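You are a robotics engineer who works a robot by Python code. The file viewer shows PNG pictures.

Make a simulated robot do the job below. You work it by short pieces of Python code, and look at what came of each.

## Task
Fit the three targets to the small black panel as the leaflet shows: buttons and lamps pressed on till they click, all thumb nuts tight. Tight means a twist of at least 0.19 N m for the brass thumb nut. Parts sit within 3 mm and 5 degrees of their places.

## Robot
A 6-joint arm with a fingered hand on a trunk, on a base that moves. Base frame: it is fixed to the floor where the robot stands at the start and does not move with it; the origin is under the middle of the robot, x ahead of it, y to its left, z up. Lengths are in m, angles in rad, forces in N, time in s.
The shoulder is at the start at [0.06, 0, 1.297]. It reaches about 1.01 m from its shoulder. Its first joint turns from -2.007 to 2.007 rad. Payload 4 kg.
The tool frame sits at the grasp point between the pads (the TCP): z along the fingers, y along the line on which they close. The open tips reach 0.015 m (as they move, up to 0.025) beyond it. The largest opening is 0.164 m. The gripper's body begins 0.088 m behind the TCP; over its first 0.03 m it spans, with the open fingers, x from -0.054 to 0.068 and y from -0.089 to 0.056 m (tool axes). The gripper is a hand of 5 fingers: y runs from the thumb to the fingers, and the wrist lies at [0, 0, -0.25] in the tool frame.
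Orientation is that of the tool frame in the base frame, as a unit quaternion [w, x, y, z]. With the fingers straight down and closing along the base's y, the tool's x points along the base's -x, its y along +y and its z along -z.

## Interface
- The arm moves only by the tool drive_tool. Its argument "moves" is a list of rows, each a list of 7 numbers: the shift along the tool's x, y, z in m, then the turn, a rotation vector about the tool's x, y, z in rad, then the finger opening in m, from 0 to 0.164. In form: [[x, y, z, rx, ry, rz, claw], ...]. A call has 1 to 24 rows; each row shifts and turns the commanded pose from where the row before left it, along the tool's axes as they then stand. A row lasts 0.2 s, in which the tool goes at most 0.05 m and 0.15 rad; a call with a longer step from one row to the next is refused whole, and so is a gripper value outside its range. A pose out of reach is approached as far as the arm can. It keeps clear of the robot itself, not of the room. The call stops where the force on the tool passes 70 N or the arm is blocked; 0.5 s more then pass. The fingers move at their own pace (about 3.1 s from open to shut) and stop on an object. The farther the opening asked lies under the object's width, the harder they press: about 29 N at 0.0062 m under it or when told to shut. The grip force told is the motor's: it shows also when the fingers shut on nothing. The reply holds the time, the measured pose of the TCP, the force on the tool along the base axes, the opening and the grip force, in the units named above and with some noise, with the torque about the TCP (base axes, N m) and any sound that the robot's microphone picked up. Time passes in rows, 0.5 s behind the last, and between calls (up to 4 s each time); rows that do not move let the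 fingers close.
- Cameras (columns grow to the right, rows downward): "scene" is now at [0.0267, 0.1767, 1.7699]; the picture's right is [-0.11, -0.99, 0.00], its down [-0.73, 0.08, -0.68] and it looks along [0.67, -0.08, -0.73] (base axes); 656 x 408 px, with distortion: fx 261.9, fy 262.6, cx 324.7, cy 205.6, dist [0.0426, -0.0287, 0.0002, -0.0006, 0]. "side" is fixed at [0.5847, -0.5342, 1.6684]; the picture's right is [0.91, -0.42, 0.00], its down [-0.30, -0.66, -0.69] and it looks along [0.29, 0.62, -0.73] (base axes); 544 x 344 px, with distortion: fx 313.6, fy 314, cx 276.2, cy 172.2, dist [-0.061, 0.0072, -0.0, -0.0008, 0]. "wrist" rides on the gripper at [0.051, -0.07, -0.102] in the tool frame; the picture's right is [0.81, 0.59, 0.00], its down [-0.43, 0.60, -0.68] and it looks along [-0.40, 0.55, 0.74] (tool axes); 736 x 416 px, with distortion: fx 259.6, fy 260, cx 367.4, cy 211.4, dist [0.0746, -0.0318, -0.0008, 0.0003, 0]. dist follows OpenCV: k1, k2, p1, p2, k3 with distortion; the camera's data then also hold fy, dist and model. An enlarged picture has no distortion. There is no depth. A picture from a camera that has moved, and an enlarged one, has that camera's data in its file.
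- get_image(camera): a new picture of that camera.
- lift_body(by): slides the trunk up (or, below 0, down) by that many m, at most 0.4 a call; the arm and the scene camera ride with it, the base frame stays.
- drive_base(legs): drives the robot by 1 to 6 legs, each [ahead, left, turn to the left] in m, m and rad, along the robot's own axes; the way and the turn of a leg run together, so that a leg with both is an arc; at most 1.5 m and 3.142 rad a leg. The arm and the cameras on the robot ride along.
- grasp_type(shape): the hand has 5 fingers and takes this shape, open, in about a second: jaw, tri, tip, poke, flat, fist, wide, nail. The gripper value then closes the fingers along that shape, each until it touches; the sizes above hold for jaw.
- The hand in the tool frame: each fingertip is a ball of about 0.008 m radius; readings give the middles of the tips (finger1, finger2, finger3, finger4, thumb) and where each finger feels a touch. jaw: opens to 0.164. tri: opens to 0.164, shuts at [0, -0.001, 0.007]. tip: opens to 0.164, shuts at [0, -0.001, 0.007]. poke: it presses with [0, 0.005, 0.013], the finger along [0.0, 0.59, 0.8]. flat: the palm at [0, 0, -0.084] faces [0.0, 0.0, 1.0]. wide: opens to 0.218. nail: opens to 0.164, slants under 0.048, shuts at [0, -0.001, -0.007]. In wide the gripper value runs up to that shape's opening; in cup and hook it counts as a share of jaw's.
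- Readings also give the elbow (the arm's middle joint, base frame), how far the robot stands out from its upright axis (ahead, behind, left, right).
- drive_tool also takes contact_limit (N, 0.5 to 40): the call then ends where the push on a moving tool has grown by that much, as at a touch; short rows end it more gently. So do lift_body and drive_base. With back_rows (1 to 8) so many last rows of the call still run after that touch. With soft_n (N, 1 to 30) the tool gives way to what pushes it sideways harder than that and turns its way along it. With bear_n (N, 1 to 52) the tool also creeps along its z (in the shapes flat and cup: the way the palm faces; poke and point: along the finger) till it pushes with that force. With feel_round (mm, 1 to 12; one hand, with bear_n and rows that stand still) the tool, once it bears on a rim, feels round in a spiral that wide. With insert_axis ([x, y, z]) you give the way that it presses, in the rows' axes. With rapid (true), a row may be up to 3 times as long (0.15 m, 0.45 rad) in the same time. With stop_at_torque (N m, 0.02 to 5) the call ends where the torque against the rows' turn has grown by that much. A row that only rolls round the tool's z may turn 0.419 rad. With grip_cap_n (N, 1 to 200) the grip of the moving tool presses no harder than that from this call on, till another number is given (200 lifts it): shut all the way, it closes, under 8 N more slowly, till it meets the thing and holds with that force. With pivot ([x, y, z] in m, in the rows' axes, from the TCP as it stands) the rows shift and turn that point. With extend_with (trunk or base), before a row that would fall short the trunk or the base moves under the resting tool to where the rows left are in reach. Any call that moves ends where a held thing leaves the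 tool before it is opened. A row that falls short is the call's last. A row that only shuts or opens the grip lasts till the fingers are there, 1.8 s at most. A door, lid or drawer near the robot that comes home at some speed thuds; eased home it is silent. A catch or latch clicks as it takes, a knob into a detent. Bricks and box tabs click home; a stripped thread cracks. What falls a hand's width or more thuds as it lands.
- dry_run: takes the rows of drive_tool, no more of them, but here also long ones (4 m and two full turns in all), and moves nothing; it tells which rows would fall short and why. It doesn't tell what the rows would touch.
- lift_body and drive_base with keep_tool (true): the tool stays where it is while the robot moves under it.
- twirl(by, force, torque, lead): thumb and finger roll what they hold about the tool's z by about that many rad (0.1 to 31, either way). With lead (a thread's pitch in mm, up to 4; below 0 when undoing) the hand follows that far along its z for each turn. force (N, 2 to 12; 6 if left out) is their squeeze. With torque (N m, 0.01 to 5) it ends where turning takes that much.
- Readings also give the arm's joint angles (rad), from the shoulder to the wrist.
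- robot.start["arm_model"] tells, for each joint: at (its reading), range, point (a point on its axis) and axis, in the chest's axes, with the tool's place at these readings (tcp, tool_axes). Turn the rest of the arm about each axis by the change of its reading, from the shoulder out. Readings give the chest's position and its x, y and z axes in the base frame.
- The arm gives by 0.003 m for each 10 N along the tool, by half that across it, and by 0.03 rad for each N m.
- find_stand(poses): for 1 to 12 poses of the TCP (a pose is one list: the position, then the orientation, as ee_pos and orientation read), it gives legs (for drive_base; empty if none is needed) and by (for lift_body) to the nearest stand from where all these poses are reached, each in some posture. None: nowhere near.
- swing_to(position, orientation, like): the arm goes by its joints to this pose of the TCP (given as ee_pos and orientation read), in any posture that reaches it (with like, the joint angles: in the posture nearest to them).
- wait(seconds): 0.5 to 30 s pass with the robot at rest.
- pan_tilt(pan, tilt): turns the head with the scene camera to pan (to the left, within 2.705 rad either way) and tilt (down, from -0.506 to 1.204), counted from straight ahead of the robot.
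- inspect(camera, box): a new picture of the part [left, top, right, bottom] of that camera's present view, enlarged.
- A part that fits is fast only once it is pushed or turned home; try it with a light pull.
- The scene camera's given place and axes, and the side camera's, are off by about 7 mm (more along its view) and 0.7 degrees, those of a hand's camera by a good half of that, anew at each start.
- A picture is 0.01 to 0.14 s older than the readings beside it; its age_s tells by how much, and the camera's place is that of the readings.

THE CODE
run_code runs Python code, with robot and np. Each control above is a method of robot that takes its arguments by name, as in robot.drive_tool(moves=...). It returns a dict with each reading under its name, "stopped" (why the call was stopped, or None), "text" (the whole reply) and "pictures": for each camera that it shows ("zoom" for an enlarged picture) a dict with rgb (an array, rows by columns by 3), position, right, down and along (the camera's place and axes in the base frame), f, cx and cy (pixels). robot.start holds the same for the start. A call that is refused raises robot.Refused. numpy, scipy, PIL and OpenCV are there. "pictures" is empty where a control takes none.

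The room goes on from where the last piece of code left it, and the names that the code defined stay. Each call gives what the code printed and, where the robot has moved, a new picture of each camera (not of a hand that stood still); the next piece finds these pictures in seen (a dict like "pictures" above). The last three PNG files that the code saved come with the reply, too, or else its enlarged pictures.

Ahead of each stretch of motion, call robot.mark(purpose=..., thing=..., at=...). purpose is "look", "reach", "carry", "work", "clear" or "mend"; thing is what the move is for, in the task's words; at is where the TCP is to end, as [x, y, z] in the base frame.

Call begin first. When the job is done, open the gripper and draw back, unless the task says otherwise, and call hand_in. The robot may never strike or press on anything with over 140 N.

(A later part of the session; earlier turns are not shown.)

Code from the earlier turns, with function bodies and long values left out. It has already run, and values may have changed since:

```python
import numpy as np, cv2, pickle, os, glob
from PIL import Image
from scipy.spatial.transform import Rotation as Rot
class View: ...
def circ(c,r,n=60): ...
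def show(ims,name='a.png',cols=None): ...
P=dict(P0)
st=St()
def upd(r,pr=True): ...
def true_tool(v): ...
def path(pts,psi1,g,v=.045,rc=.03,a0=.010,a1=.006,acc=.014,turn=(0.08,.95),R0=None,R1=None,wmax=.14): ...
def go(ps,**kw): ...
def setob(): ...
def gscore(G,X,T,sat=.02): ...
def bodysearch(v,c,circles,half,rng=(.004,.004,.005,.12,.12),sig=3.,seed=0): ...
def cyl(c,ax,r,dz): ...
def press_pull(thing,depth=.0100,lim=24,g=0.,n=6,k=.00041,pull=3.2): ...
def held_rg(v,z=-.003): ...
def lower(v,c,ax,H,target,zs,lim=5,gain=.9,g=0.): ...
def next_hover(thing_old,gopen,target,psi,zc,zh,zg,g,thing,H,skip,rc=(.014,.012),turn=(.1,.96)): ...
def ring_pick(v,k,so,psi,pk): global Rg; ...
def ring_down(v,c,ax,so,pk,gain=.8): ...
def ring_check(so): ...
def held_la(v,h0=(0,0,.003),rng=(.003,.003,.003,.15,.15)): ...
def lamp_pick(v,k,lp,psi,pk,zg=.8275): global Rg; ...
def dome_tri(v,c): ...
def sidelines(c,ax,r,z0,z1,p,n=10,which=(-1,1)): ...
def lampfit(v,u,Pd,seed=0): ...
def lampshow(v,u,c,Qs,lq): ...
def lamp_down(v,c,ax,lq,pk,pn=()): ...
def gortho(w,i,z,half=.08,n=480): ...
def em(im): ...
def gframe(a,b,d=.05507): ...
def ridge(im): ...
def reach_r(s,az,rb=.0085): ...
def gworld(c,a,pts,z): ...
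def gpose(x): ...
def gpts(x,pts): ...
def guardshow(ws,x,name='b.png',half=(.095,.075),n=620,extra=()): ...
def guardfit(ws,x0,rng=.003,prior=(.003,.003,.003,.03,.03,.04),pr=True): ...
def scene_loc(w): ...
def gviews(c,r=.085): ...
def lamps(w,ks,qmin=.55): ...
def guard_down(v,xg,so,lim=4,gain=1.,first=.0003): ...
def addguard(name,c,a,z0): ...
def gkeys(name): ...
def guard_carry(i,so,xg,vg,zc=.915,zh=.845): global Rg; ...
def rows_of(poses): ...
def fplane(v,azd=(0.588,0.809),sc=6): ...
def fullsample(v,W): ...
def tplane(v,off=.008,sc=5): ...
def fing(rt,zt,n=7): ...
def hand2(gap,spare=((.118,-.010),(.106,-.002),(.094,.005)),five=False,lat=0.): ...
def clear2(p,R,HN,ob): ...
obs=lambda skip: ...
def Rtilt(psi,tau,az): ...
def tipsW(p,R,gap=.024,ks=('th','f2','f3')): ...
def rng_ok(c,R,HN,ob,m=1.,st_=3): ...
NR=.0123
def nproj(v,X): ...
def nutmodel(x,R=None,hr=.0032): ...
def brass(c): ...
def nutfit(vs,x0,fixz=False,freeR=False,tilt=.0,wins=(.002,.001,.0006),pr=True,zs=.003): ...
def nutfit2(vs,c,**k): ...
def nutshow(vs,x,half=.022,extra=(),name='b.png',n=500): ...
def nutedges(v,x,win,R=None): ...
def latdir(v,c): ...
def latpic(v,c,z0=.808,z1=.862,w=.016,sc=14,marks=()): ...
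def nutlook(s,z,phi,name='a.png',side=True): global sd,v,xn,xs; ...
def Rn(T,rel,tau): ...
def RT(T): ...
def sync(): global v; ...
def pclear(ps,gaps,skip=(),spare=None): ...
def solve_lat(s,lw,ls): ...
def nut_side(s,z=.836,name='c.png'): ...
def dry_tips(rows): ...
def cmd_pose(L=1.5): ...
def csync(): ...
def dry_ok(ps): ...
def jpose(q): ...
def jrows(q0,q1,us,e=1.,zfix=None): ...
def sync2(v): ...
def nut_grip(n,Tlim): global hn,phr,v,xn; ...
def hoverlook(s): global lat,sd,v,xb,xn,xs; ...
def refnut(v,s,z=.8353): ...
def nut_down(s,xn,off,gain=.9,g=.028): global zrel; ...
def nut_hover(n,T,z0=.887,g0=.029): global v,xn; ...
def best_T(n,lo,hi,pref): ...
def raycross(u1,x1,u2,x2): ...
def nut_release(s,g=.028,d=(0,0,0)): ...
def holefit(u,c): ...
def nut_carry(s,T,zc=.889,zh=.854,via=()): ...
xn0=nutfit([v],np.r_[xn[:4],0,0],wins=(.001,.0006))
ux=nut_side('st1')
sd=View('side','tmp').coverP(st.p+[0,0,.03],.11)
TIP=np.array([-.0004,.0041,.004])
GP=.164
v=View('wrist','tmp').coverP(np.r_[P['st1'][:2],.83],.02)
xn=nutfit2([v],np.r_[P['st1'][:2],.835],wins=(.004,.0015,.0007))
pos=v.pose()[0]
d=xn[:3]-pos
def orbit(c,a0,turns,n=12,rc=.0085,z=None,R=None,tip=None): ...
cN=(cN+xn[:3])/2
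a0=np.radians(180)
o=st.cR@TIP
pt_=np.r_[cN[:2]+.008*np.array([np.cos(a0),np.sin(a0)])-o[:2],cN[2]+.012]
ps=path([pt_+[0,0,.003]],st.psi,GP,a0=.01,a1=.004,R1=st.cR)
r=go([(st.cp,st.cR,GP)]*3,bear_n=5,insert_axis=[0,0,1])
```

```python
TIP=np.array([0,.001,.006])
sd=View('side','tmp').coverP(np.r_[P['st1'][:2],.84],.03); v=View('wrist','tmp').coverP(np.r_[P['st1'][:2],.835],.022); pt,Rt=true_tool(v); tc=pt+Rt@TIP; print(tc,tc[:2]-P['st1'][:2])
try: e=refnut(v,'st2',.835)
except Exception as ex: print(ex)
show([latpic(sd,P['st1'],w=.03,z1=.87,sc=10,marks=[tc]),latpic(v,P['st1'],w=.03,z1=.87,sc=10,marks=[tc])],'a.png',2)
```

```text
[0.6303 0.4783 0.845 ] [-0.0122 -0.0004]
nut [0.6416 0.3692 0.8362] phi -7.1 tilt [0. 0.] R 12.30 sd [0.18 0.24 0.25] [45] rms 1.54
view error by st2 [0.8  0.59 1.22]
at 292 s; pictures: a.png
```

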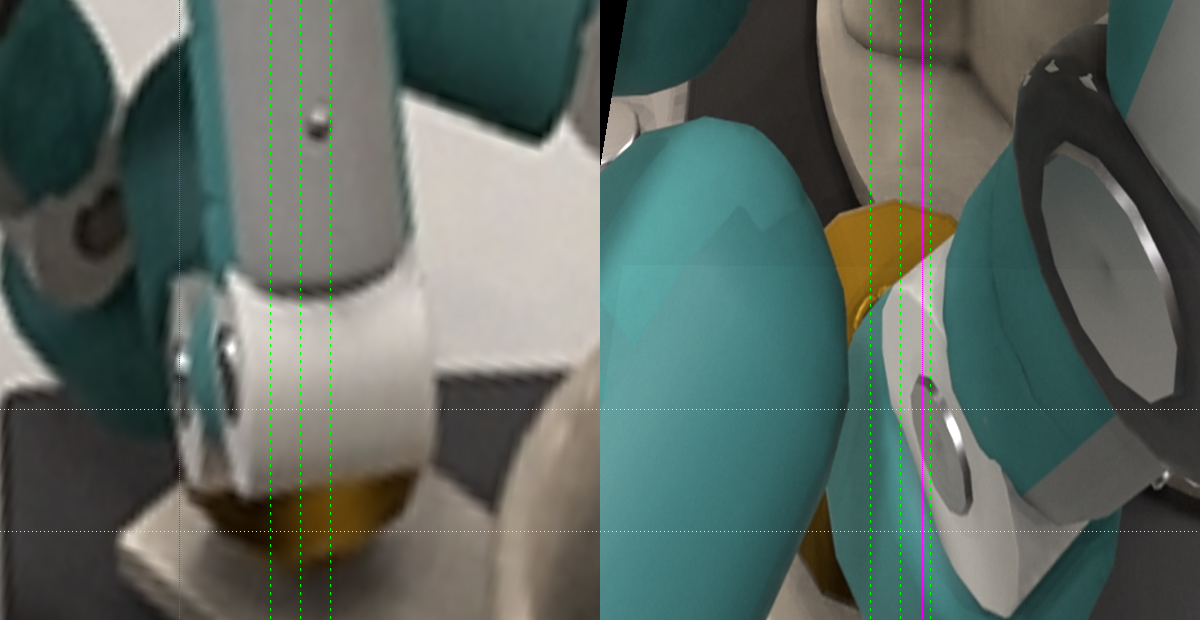

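```python
csync(); pc0=st.cp.copy(); tipc=pc0+st.cR@TIP; dtrue=np.array([.0043,.0007,0]); R0=st.cR.copy(); Rg=RT(231)
ps=[]
for u,dz in ((.3,.004),(.63,.004),(.95,.003),(1,.0005)):
    R=Rot.from_rotvec(Rot.from_matrix(Rg@R0.T).as_rotvec()*u).as_matrix()@R0; ps.append((tipc+dtrue*u+[0,0,dz]-R@TIP,R,GP))
robot.mark(purpose='mend',thing='thumb nut',at=ps[-1][0].tolist())
r=go(ps); st.psi=np.radians(231-270)
cC=(st.cp+st.cR@TIP)+[.008,0,0]   # nut axis in commanded coordinates
robot.mark(purpose='work',thing='thumb nut',at=(st.cp-[0,0,.003]).tolist())
def tiplook(s,name='a.png'):
    global sd,v
    sd=View('side','tmp').coverP(np.r_[P[s][:2],.835],.03); v=View('wrist','tmp').coverP(np.r_[P[s][:2],.835],.022); pt,Rt=true_tool(v); tc=pt+Rt@TIP; print('tip-stud',((tc-P[s])[:2]*1e3).round(1),'tip bottom z %.4f'%(tc[2]-.008))
    show([latpic(sd,P[s],w=.025,z1=.865,sc=11,marks=[tc]),latpic(v,P[s],w=.025,z1=.865,sc=11,marks=[tc])],name,2)
tiplook('st1')
```

```text
t 293.6 p [0.6318 0.4759 0.851 ] yaw -38.9 tilt [-3.7 -8.5] ee-p [-1.2  1.3 -0.5] F [-7.6, -1.4, 6.6] T [-0.02, 0.13, -0.06] gap 0.0 gf 0.1 | touch: [-, -, -, -, [-0.0027, -0.0019, 0.0162]] ; joints allow a turn about the tool's z of: [3.142, -3.142]
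tip-stud [-10.   -2.2] tip bottom z 0.8370
at 294 s; pictures: scene, wrist, side, a.png
```

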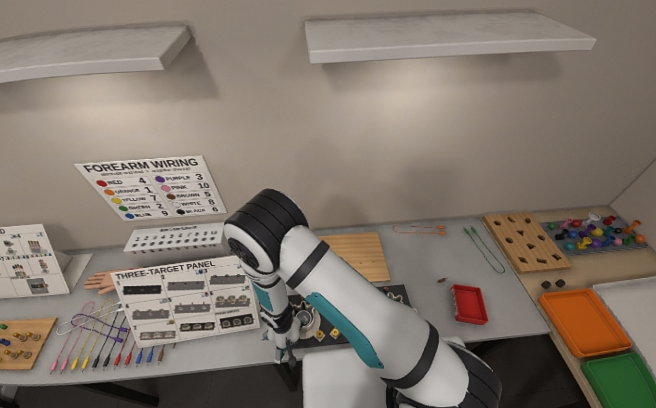

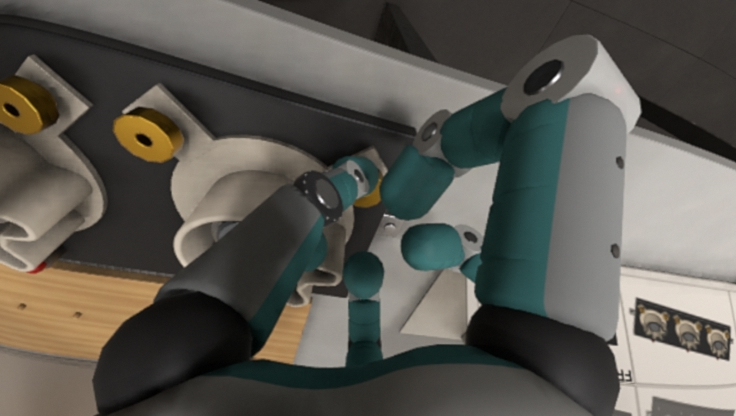

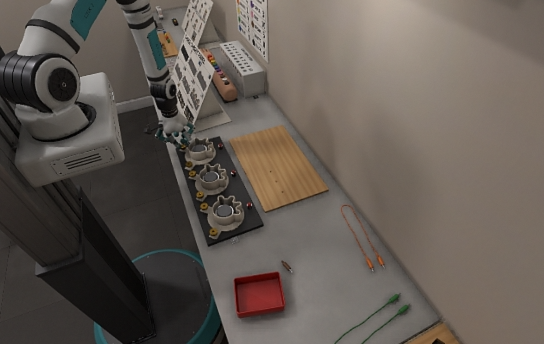

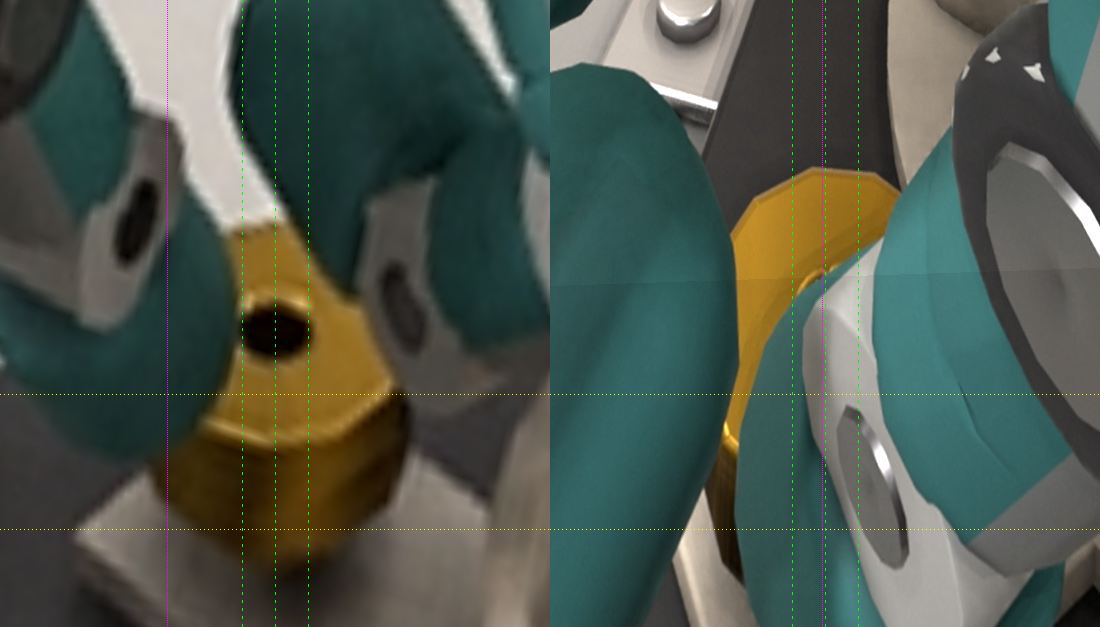

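```python
p0=st.cp.copy()
r=go([(p0+[0,0,z],st.cR,GP) for z in (.005,.007,.006,.003)])
print(r['fingertips'][4]); tiplook('st1')
```

```text
t 294.8 p [0.6348 0.4774 0.8518] yaw -38.9 tilt [ 0.6 -5.6] ee-p [-1.1  0.2  0.3] F [-0.8, -0.2, 2.7] T [0.0, 0.03, -0.01] gap 0.0 gf 0.0 | touch: [-, -, -, -, [-0.0002, 0.0005, 0.0152]] ; joints allow a turn about the tool's z of: [3.142, -3.142]
[-0.0002, -0.0002, 0.0065]
tip-stud [-7.  -0.6] tip bottom z 0.8378
at 295 s; pictures: scene, wrist, side, a.png
```

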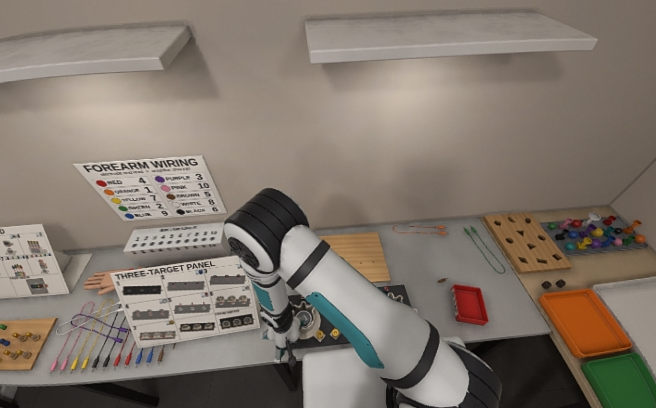

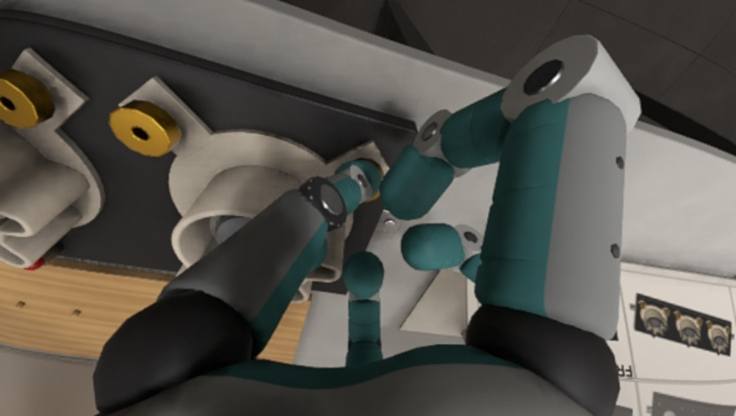

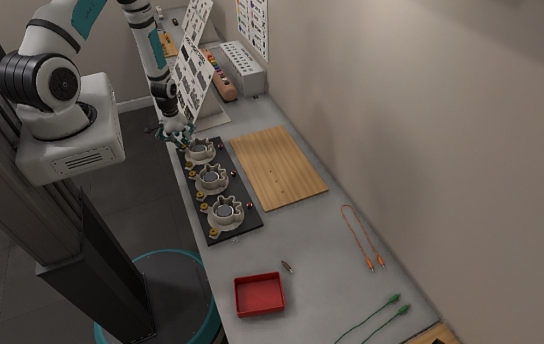

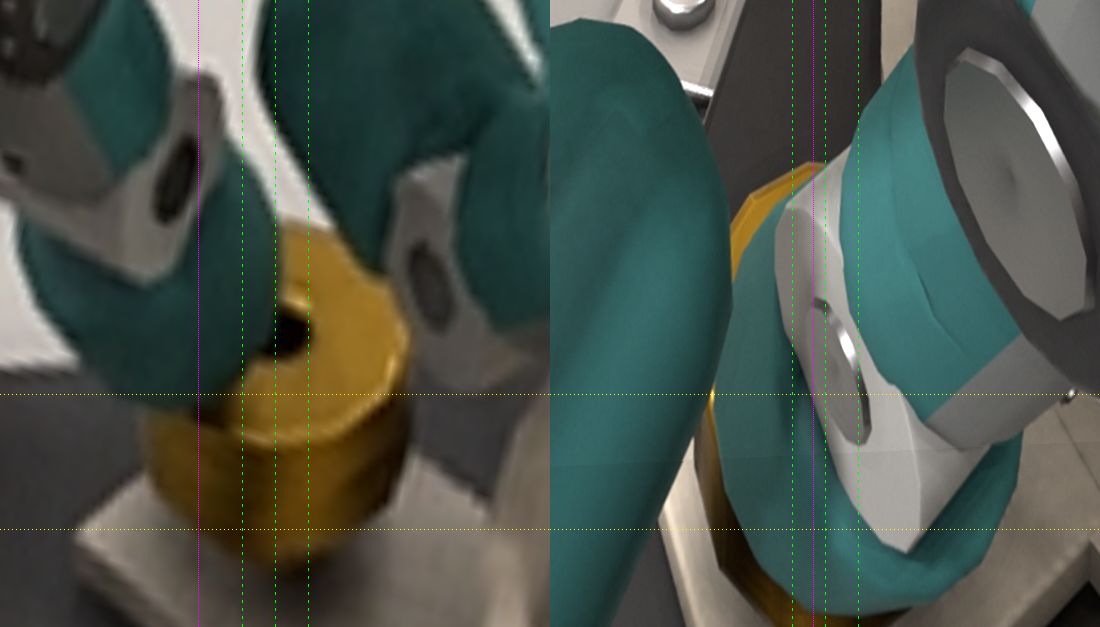

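```python
def side_h(s,z0=.8335,show_=None):
    u=View('side','tmp').coverP(np.r_[P[s][:2],.828],.022); best=None
    for z in (z0-.002,z0,z0+.002):
        try:
            x=nutfit([u],np.r_[P[s][:2],z,0],fixz=True,wins=(.002,.001,.001),pr=False); k=nutfit.cost-nutfit.n*.01
            if best is None or k<best[0]: best=(k,x,nutfit.n)
        except Exception: pass
    x=best[1]; pos=u.pose()[0]; d=x[:3]-pos; t=((P[s][:2]-pos[:2])@d[:2])/(d[:2]@d[:2]); h=pos[2]+t*d[2]
    print(s,'top z %.4f'%h,'lat %.2f'%((x[:3]-P[s])@latdir(u,P[s])*1e3),'n',best[2]); return u,x,h
u0,x0_,h0=side_h('st1')
TIP=np.array([0,.0003,.007]); cC=(st.cp+st.cR@TIP)+[.008,.0008,0]
robot.mark(purpose='work',thing='thumb nut',at=(st.cp-[0,0,.003]).tolist())
r=go(orbit(cC,np.radians(186),2),bear_n=5,insert_axis=[0,0,1]); print(r['text'][:500])
u1,x1_,h1=side_h('st1'); tiplook('st1')
```

```text
st1 top z 0.8347 lat -0.42 n 29
t 300.0 p [0.6342 0.4765 0.8511] yaw -39.0 tilt [ 0.7 -5.3] ee-p [-0.6 -0.3 -0.5] F [1.7, -3.4, 7.2] T [-0.06, -0.02, -0.03] gap 0.0 gf 0.1 | touch: [-, -, -, -, [0.0, 0.0006, 0.0156]] ; joints allow a turn about the tool's z of: [3.142, -3.142]
clock: 300.0
ee_pos: [0.6336, 0.4762, 0.8506]
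orientation: [0.002, 0.334, 0.943, -0.003]
force: [1.7, -3.4, 7.2]
torque: [-0.06, -0.02, -0.03]
finger_gap: 0.0
grasp_force: 0.1
shape: poke
fingertips: [[0.0258, -0.009, -0.0318], [0.0164, 0.0209, -0.0318], [-0.0153, 0.0221, -0.0321], [-0.0257, -0.0084, -0.0318], [0.0003, 0.0003, 0.0063]]
touch: [-, -, -, -, [0.0, 0.0006, 0.0156]]
joint angles: [-0.857, 1.004, 0.0, 2.08, -0.042, 0.058, 0.005]
elbow: [0.5928, 0.4285, 1.5012]
joints allow a turn abou
st1 top z 0.8340 lat -1.14 n 19
tip-stud [-8.  -2.1] tip bottom z 0.8361
at 300 s; pictures: scene, wrist, side, a.png
```

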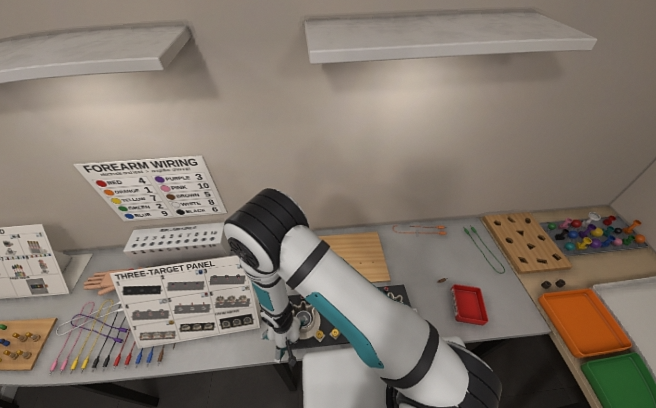

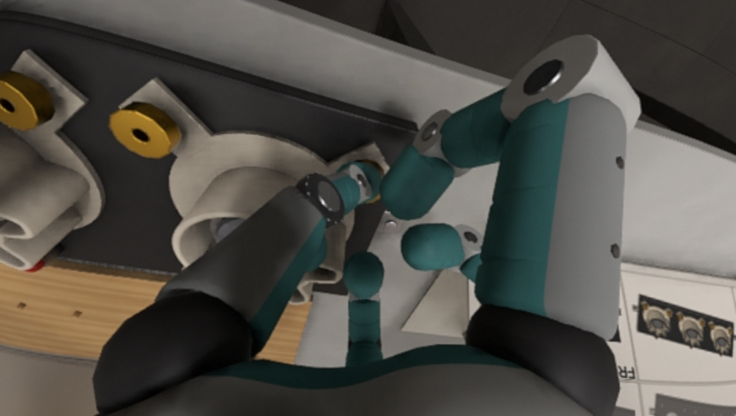

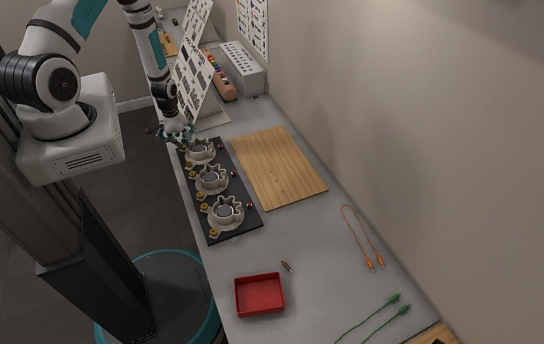

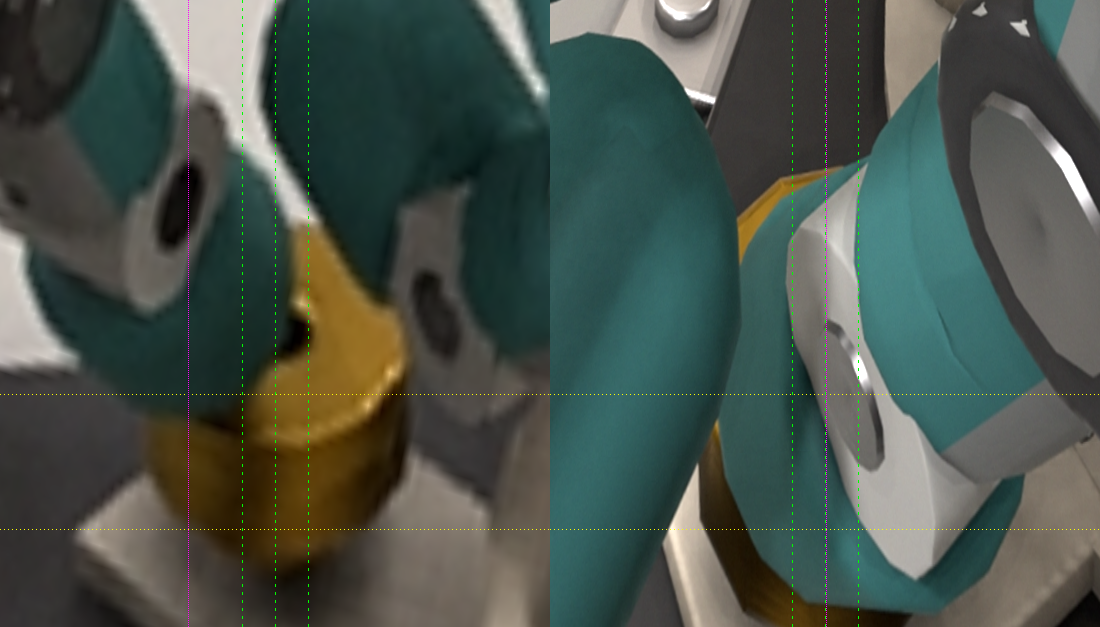

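```python
c=np.r_[P['st1'][:2],.826]
ims=[u.aim(c,(.02,.02),600,gain=1.6) for u in (ux[0],u0,u1)]
for im in ims:
    for y in range(0,600,50): im[y,::6]=(0,255,0)
show(ims,'a.png',3)
v=View('wrist','tmp').coverP(np.r_[P['st2'][:2],.825],.025); show([v.aim(np.r_[P['st2'][:2],.825],(.025,.025),600,gain=1.5,marks=np.r_[circ(np.r_[P['st2'][:2],.8169],.0075),circ(np.r_[P['st2'][:2],.82],.0075)])],'b.png',1)
```

```text
at 300 s; pictures: a.png, b.png
```

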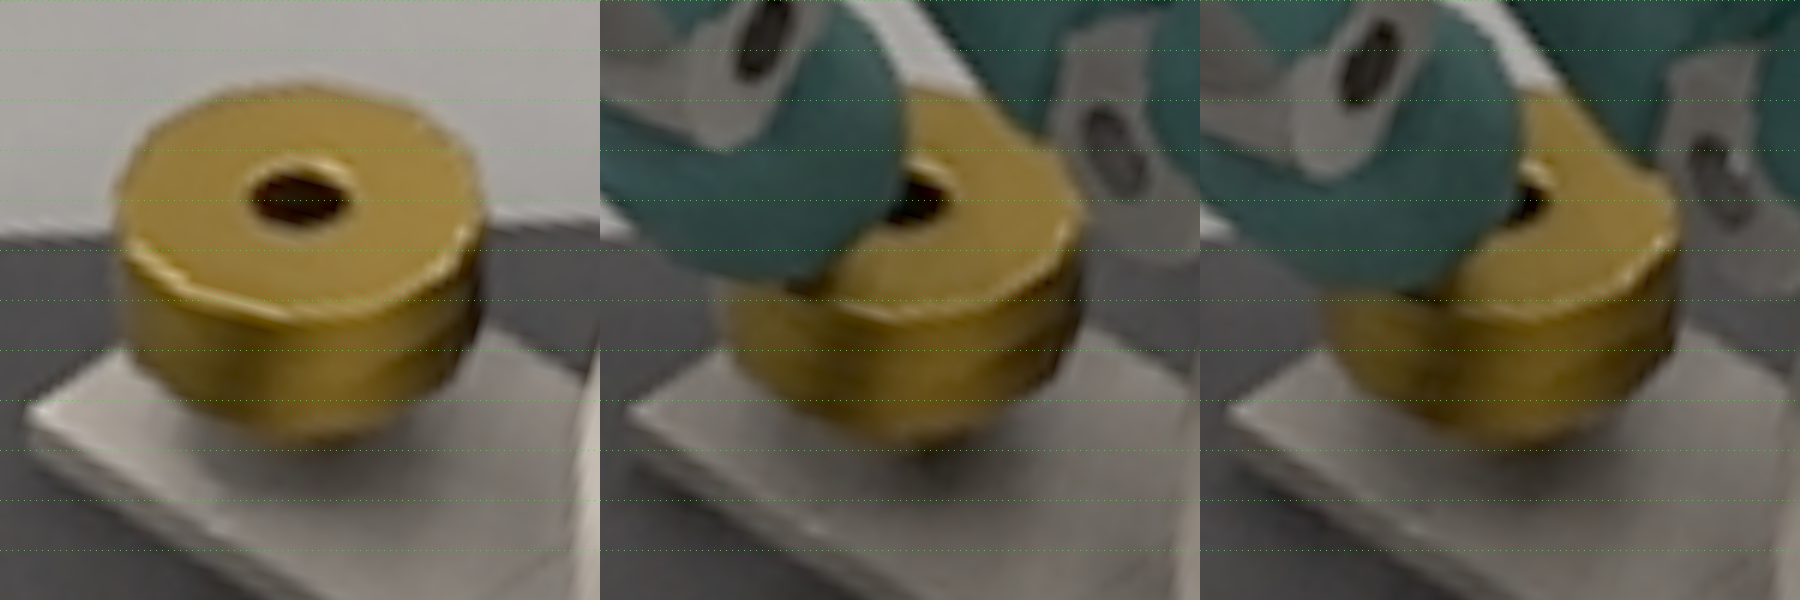

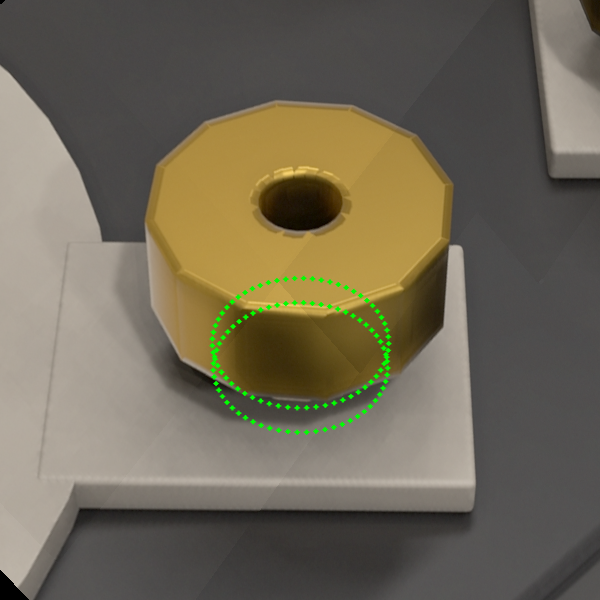

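```python
def phase(u,s,z):
    x0=np.r_[P[s][:2],z]; best=[]
    for ph in np.radians([0,10,20]):
        x=np.r_[x0,ph,0,0]; e=nutedges(u,x,.0009)
        if len(e)<5: continue
        pos,Rc=u.pose(); X,N,K=nutmodel(x); pts=[]
        for k,m,fg in e:
            d=Rc@np.r_[m,1]; p=pos+d*(X[k][2]-pos[2])/d[2]-x0; pts.append((np.arctan2(p[1],p[0]),np.hypot(p[0],p[1]),K[k],fg))
        best+=pts
    a,r_,k,fg=np.array(best).T; m=(fg==0)|(u.cam=='wrist'); a,r_,k=a[m],r_[m],k[m]; out=[]
    for ph in np.arange(0,30,.5):
        mod=NR*np.cos(np.pi/12)/np.cos((a-np.radians(ph))%(np.pi/6)-np.pi/12); A=np.c_[k==0,k==1,np.cos(a),np.sin(a)].astype(float); y=r_-mod; w=np.ones(len(y))
        for it in range(3): q=np.linalg.lstsq(A*w[:,None],y*w,rcond=None)[0]; rs=y-A@q; w=1/np.sqrt(1+(rs/1.5e-4)**2)
        out.append(np.mean(np.log1p((rs/1.5e-4)**2)))
    out=np.array(out); return np.argmin(out)*.5,round(out.min(),2),round(out.max(),2),len(a)
print('before',[phase(u,'st1',.8346) for u in (ux[0],u0,u1)])
csync(); cC2=(st.cp+st.cR@TIP)-.0085*np.array([np.cos(np.radians(186)),np.sin(np.radians(186)),0]); ims=[u1.aim(c,(.02,.02),450,gain=1.6)]; print(cC,cC2)
for a in (186,166,146):
    r=go(orbit(cC2,np.radians(a),1/18,n=18),bear_n=6,insert_axis=[0,0,1])
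    u=View('side','tmp').coverP(np.r_[P['st1'][:2],.828],.022); print(a-20,phase(u,'st1',.8346)); ims.append(u.aim(c,(.02,.02),450,gain=1.6))
show(ims,'a.png',4)
```

```text
before [(np.float64(21.5), np.float64(0.92), np.float64(1.31), 113), (np.float64(26.0), np.float64(1.43), np.float64(1.6), 65), (np.float64(9.0), np.float64(1.16), np.float64(1.48), 47)]
[0.642  0.4787 0.8436] [0.6424 0.4787 0.8412]
t 300.7 p [0.6337 0.4807 0.8528] yaw -39.0 tilt [ 0.2 -5.5] ee-p [-1.5 -0.5 -1. ] F [1.9, -2.4, 7.1] T [-0.03, -0.03, 0.0] gap 0.0 gf 0.0 | touch: [-, -, -, -, [-0.0004, -0.001, 0.0159]] ; joints allow a turn about the tool's z of: [3.142, -3.142]
166 (np.float64(23.0), np.float64(0.97), np.float64(1.22), 71)
t 301.4 p [0.6342 0.4818 0.8539] yaw -38.9 tilt [-0.  -8.3] ee-p [-0.8  1.4 -2.5] F [1.4, -3.1, 9.0] T [-0.07, -0.01, 0.0] gap 0.0 gf 0.1 | touch: [-, -, -, -, [-0.0005, -0.0026, 0.0159]] ; joints allow a turn about the tool's z of: [3.142, -3.142]
146 (np.float64(29.5), np.float64(1.09), np.float64(1.35), 75)
t 302.0 p [0.6356 0.4836 0.8532] yaw -38.9 tilt [-2.  -9.3] ee-p [-0.2 -0.5  0.1] F [0.2, -2.2, 8.4] T [-0.07, 0.03, -0.01] gap 0.0 gf 0.0 | touch: [-, -, -, -, [0.0, -0.003, 0.0168]] ; joints allow a turn about the tool's z of: [3.142, -3.142]
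126 (np.float64(27.0), np.float64(0.99), np.float64(1.38), 78)
at 302 s; pictures: scene, wrist, side, a.png
```

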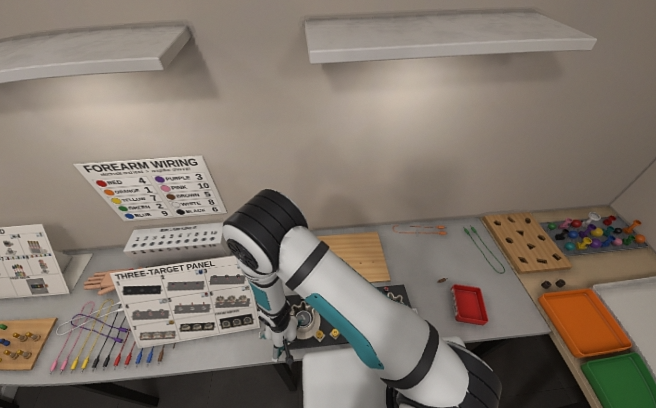

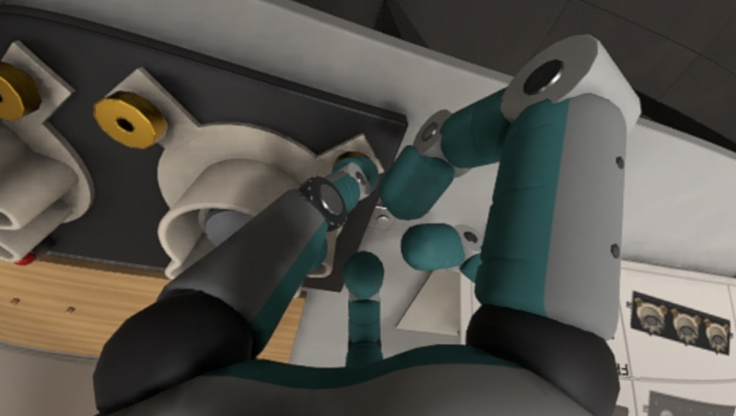

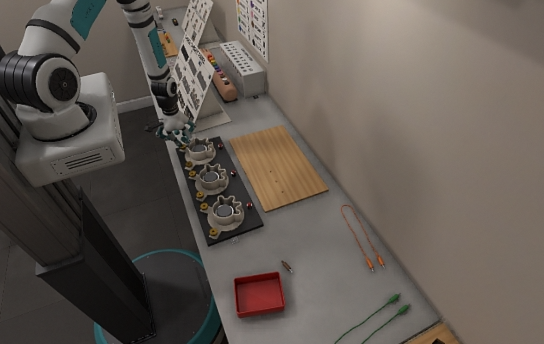

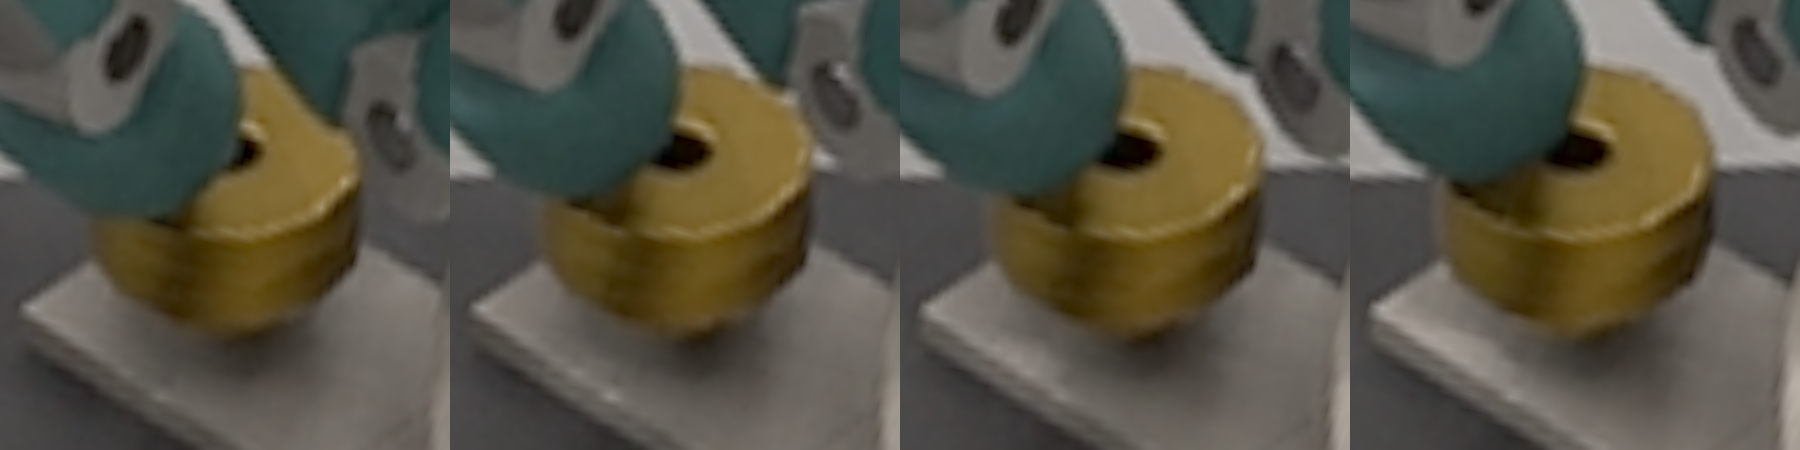

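```python
v=View('wrist','tmp').coverP(np.r_[P['st1'][:2],.828],.02); vA=v
im1=v.aim(c,(.02,.02),600,gain=1.6)
u=View('scene','tmp'); z=robot.inspect(camera='scene',box=[95,245,265,350])['pictures']['zoom']['rgb']; z2=robot.inspect(camera='scene',box=[110,305,220,350])['pictures']['zoom']['rgb']
show([im1],'a.png',1); Image.fromarray(z).resize((1312,816),Image.LANCZOS).save('b.png'); Image.fromarray(z2).resize((1312,816),Image.LANCZOS).save('c.png')
```

```text
at 302 s; pictures: a.png, b.png, c.png
```

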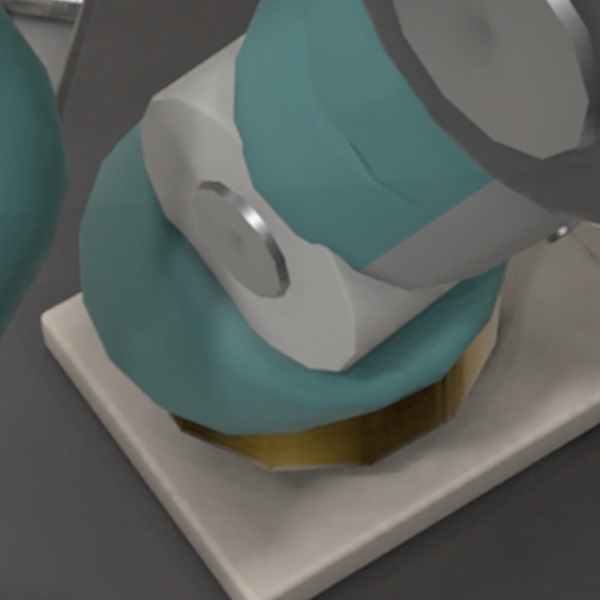

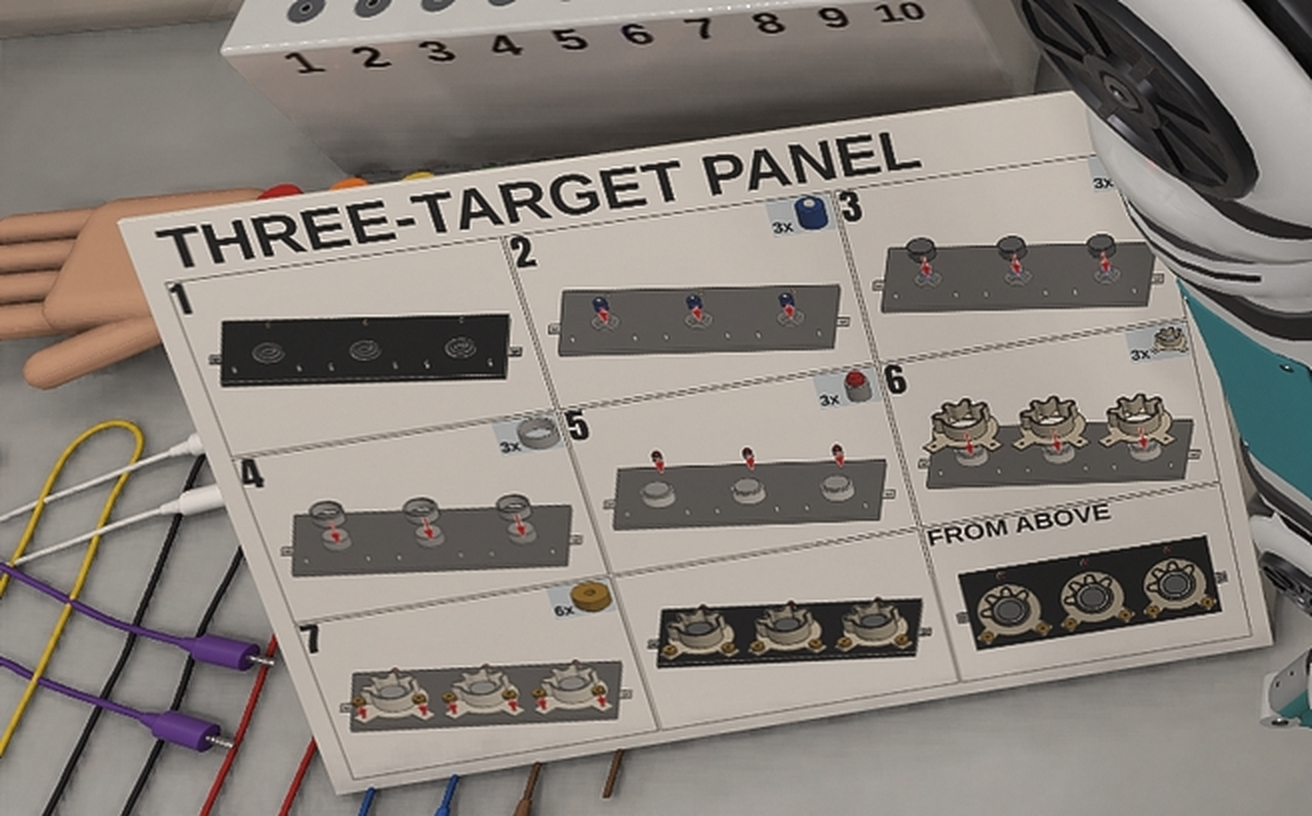

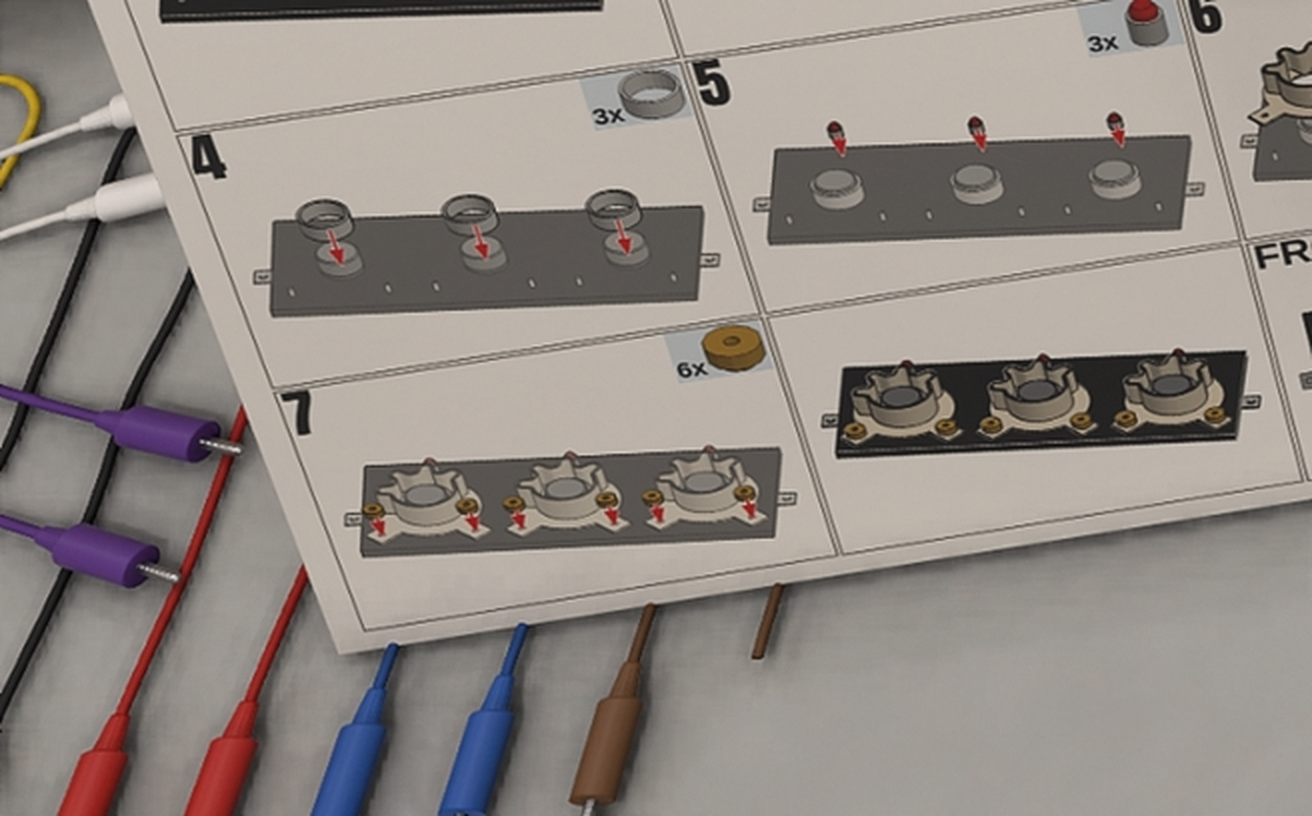

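```python
def wphase(s,z=.8346):
    v=View('wrist','tmp').coverP(np.r_[P[s][:2],z-.007],.02); out=[]
    for ph in np.radians([0,7.5,15,22.5]):
        try:
            x=nutfit([v],np.r_[P[s][:2],z,ph],fixz=True,wins=(.002,.001,.0006),pr=False); out.append((nutfit.cost-.01*nutfit.n,x,nutfit.n))
        except Exception: pass
    k,x,n=min(out,key=lambda a:a[0]); pt,Rt=true_tool(v); t=(pt+Rt@np.array(st.r['touch'][4] if isinstance(st.r.get('touch'),list) and not isinstance(st.r['touch'][4],(str,type(None))) else [0,0,.015])-x[:3])
    print('phase %.1f'%(np.degrees(x[3])%30),'n',n,'touch at az %.0f r %.1f'%(np.degrees(np.arctan2(t[1],t[0])),np.hypot(*t[:2])*1e3),((x[:2]-P[s][:2])*1e3).round(1))
    return v.aim(x[:3]-[0,0,.008],(.02,.02),450,marks=nutmodel(x)[0][1:96:2],gain=1.6)
print(st.r['touch']); ims=[wphase('st1')]
for a in (126,108,90):
    r=go(orbit(cC2,np.radians(a),1/20,n=20),bear_n=6,insert_axis=[0,0,1]); ims.append(wphase('st1'))
show(ims,'a.png',4)
```

```text
[None, None, None, None, [0.0, -0.003, 0.0168]]
phase 27.8 n 14 touch at az 161 r 9.5 [ 0.2 -0.6]
t 302.7 p [0.6376 0.4864 0.8534] yaw -38.9 tilt [-0.5 -6.2] ee-p [-0.2  0.7 -1.4] F [-1.3, -1.7, 2.7] T [-0.02, 0.01, 0.01] gap 0.0 gf 0.0 | touch: [-, -, -, -, [-0.0001, -0.0026, 0.0162]] ; joints allow a turn about the tool's z of: [3.142, -2.967]
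phase 26.1 n 15 touch at az 142 r 9.0 [0.7 0. ]
t 303.3 p [0.6423 0.4873 0.8514] yaw -39.0 tilt [-1.1 -4.5] ee-p [-1.4 -0.2 -0.4] F [-1.2, -0.7, 2.6] T [0.01, 0.02, -0.02] gap 0.0 gf 0.1 | touch: [-, -, -, -, [-0.0003, 0.0011, 0.0144]] ; joints allow a turn about the tool's z of: [3.142, -2.967]
phase 24.1 n 21 touch at az 94 r 9.1 [1.3 0. ]
t 304.0 p [0.6439 0.486  0.8511] yaw -39.0 tilt [-1.1 -3.7] ee-p [-1.6  1.5 -1.2] F [-2.8, -0.3, 6.0] T [0.02, 0.05, -0.01] gap 0.0 gf 0.0 | touch: [-, -, -, -, [-0.0001, 0.0013, 0.0152]] ; joints allow a turn about the tool's z of: [3.142, -2.967]
phase 23.6 n 23 touch at az 81 r 9.3 [ 0.9 -1. ]
at 304 s; pictures: scene, wrist, side, a.png
```

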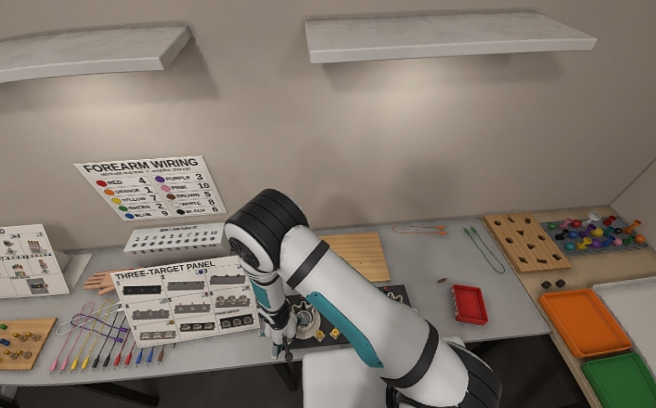

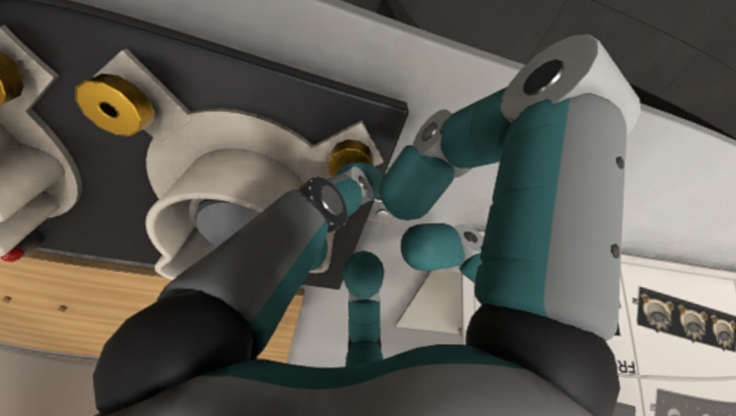

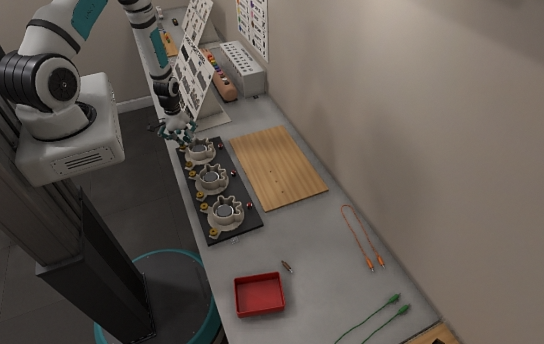

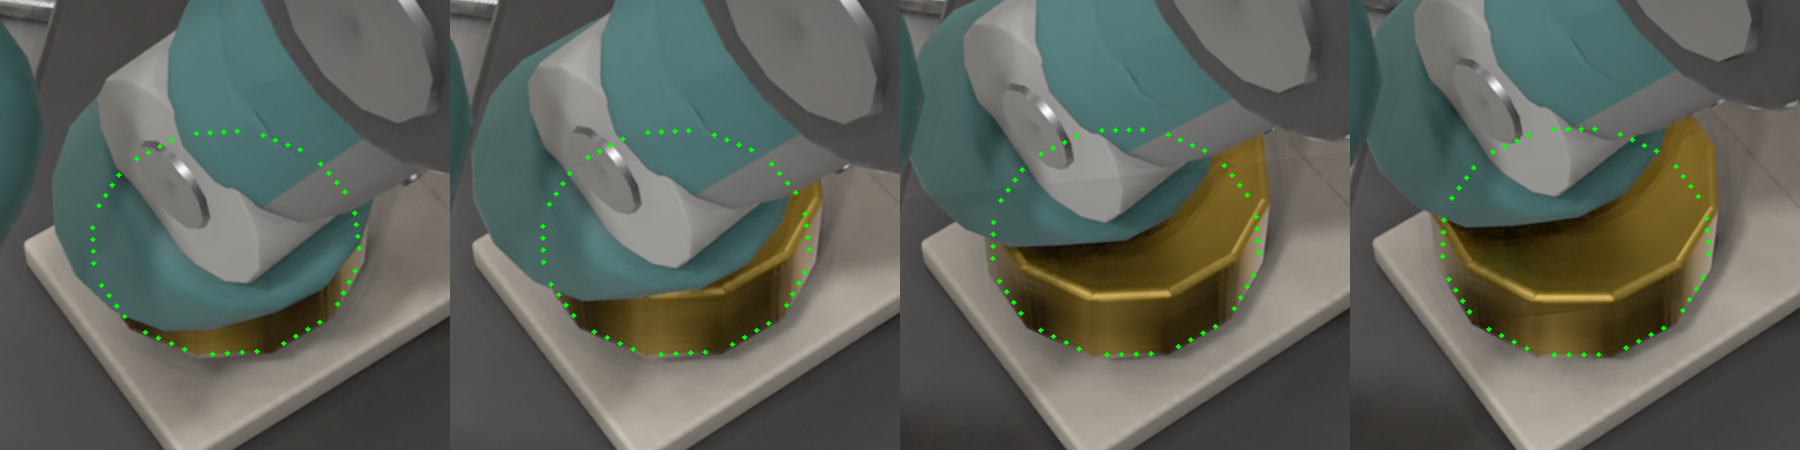

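```python
cC2=cC2+[0,-.0005,0]
r=go([(st.cp,st.cR,GP)]*2+orbit(cC2,np.radians(72),22/12),bear_n=16,insert_axis=[0,0,1]); print(r['fingertips'])
u2,x2_,h2=side_h('st1'); im=wphase('st1',h2)
ims=[u.aim(c,(.02,.02),450,gain=1.6) for u in (ux[0],u2)]
for i_ in ims:
    for y in range(0,450,45): i_[y,::6]=(0,255,0)
show(ims+[im],'a.png',3)
```

```text
t 309.3 p [0.6385 0.4822 0.8532] yaw -39.0 tilt [ 1.5 -7.2] ee-p [-2.4 -0.4 -0.9] F [4.6, -7.8, 22.7] T [-0.21, -0.04, 0.0] gap 0.0 gf 0.1 | touch: [-, -, -, -, [0.0011, -0.0028, 0.0165]] ; joints allow a turn about the tool's z of: [3.142, -3.142]
[[0.0258, -0.009, -0.0318], [0.0164, 0.0209, -0.0318], [-0.0153, 0.0221, -0.0321], [-0.0257, -0.0084, -0.0318], [-0.0001, -0.002, 0.0075]]
st1 top z 0.8345 lat -0.24 n 25
phase 9.5 n 16 touch at az 167 r 8.8 [ 2.  -0.2]
at 309 s; pictures: scene, wrist, side, a.png
```

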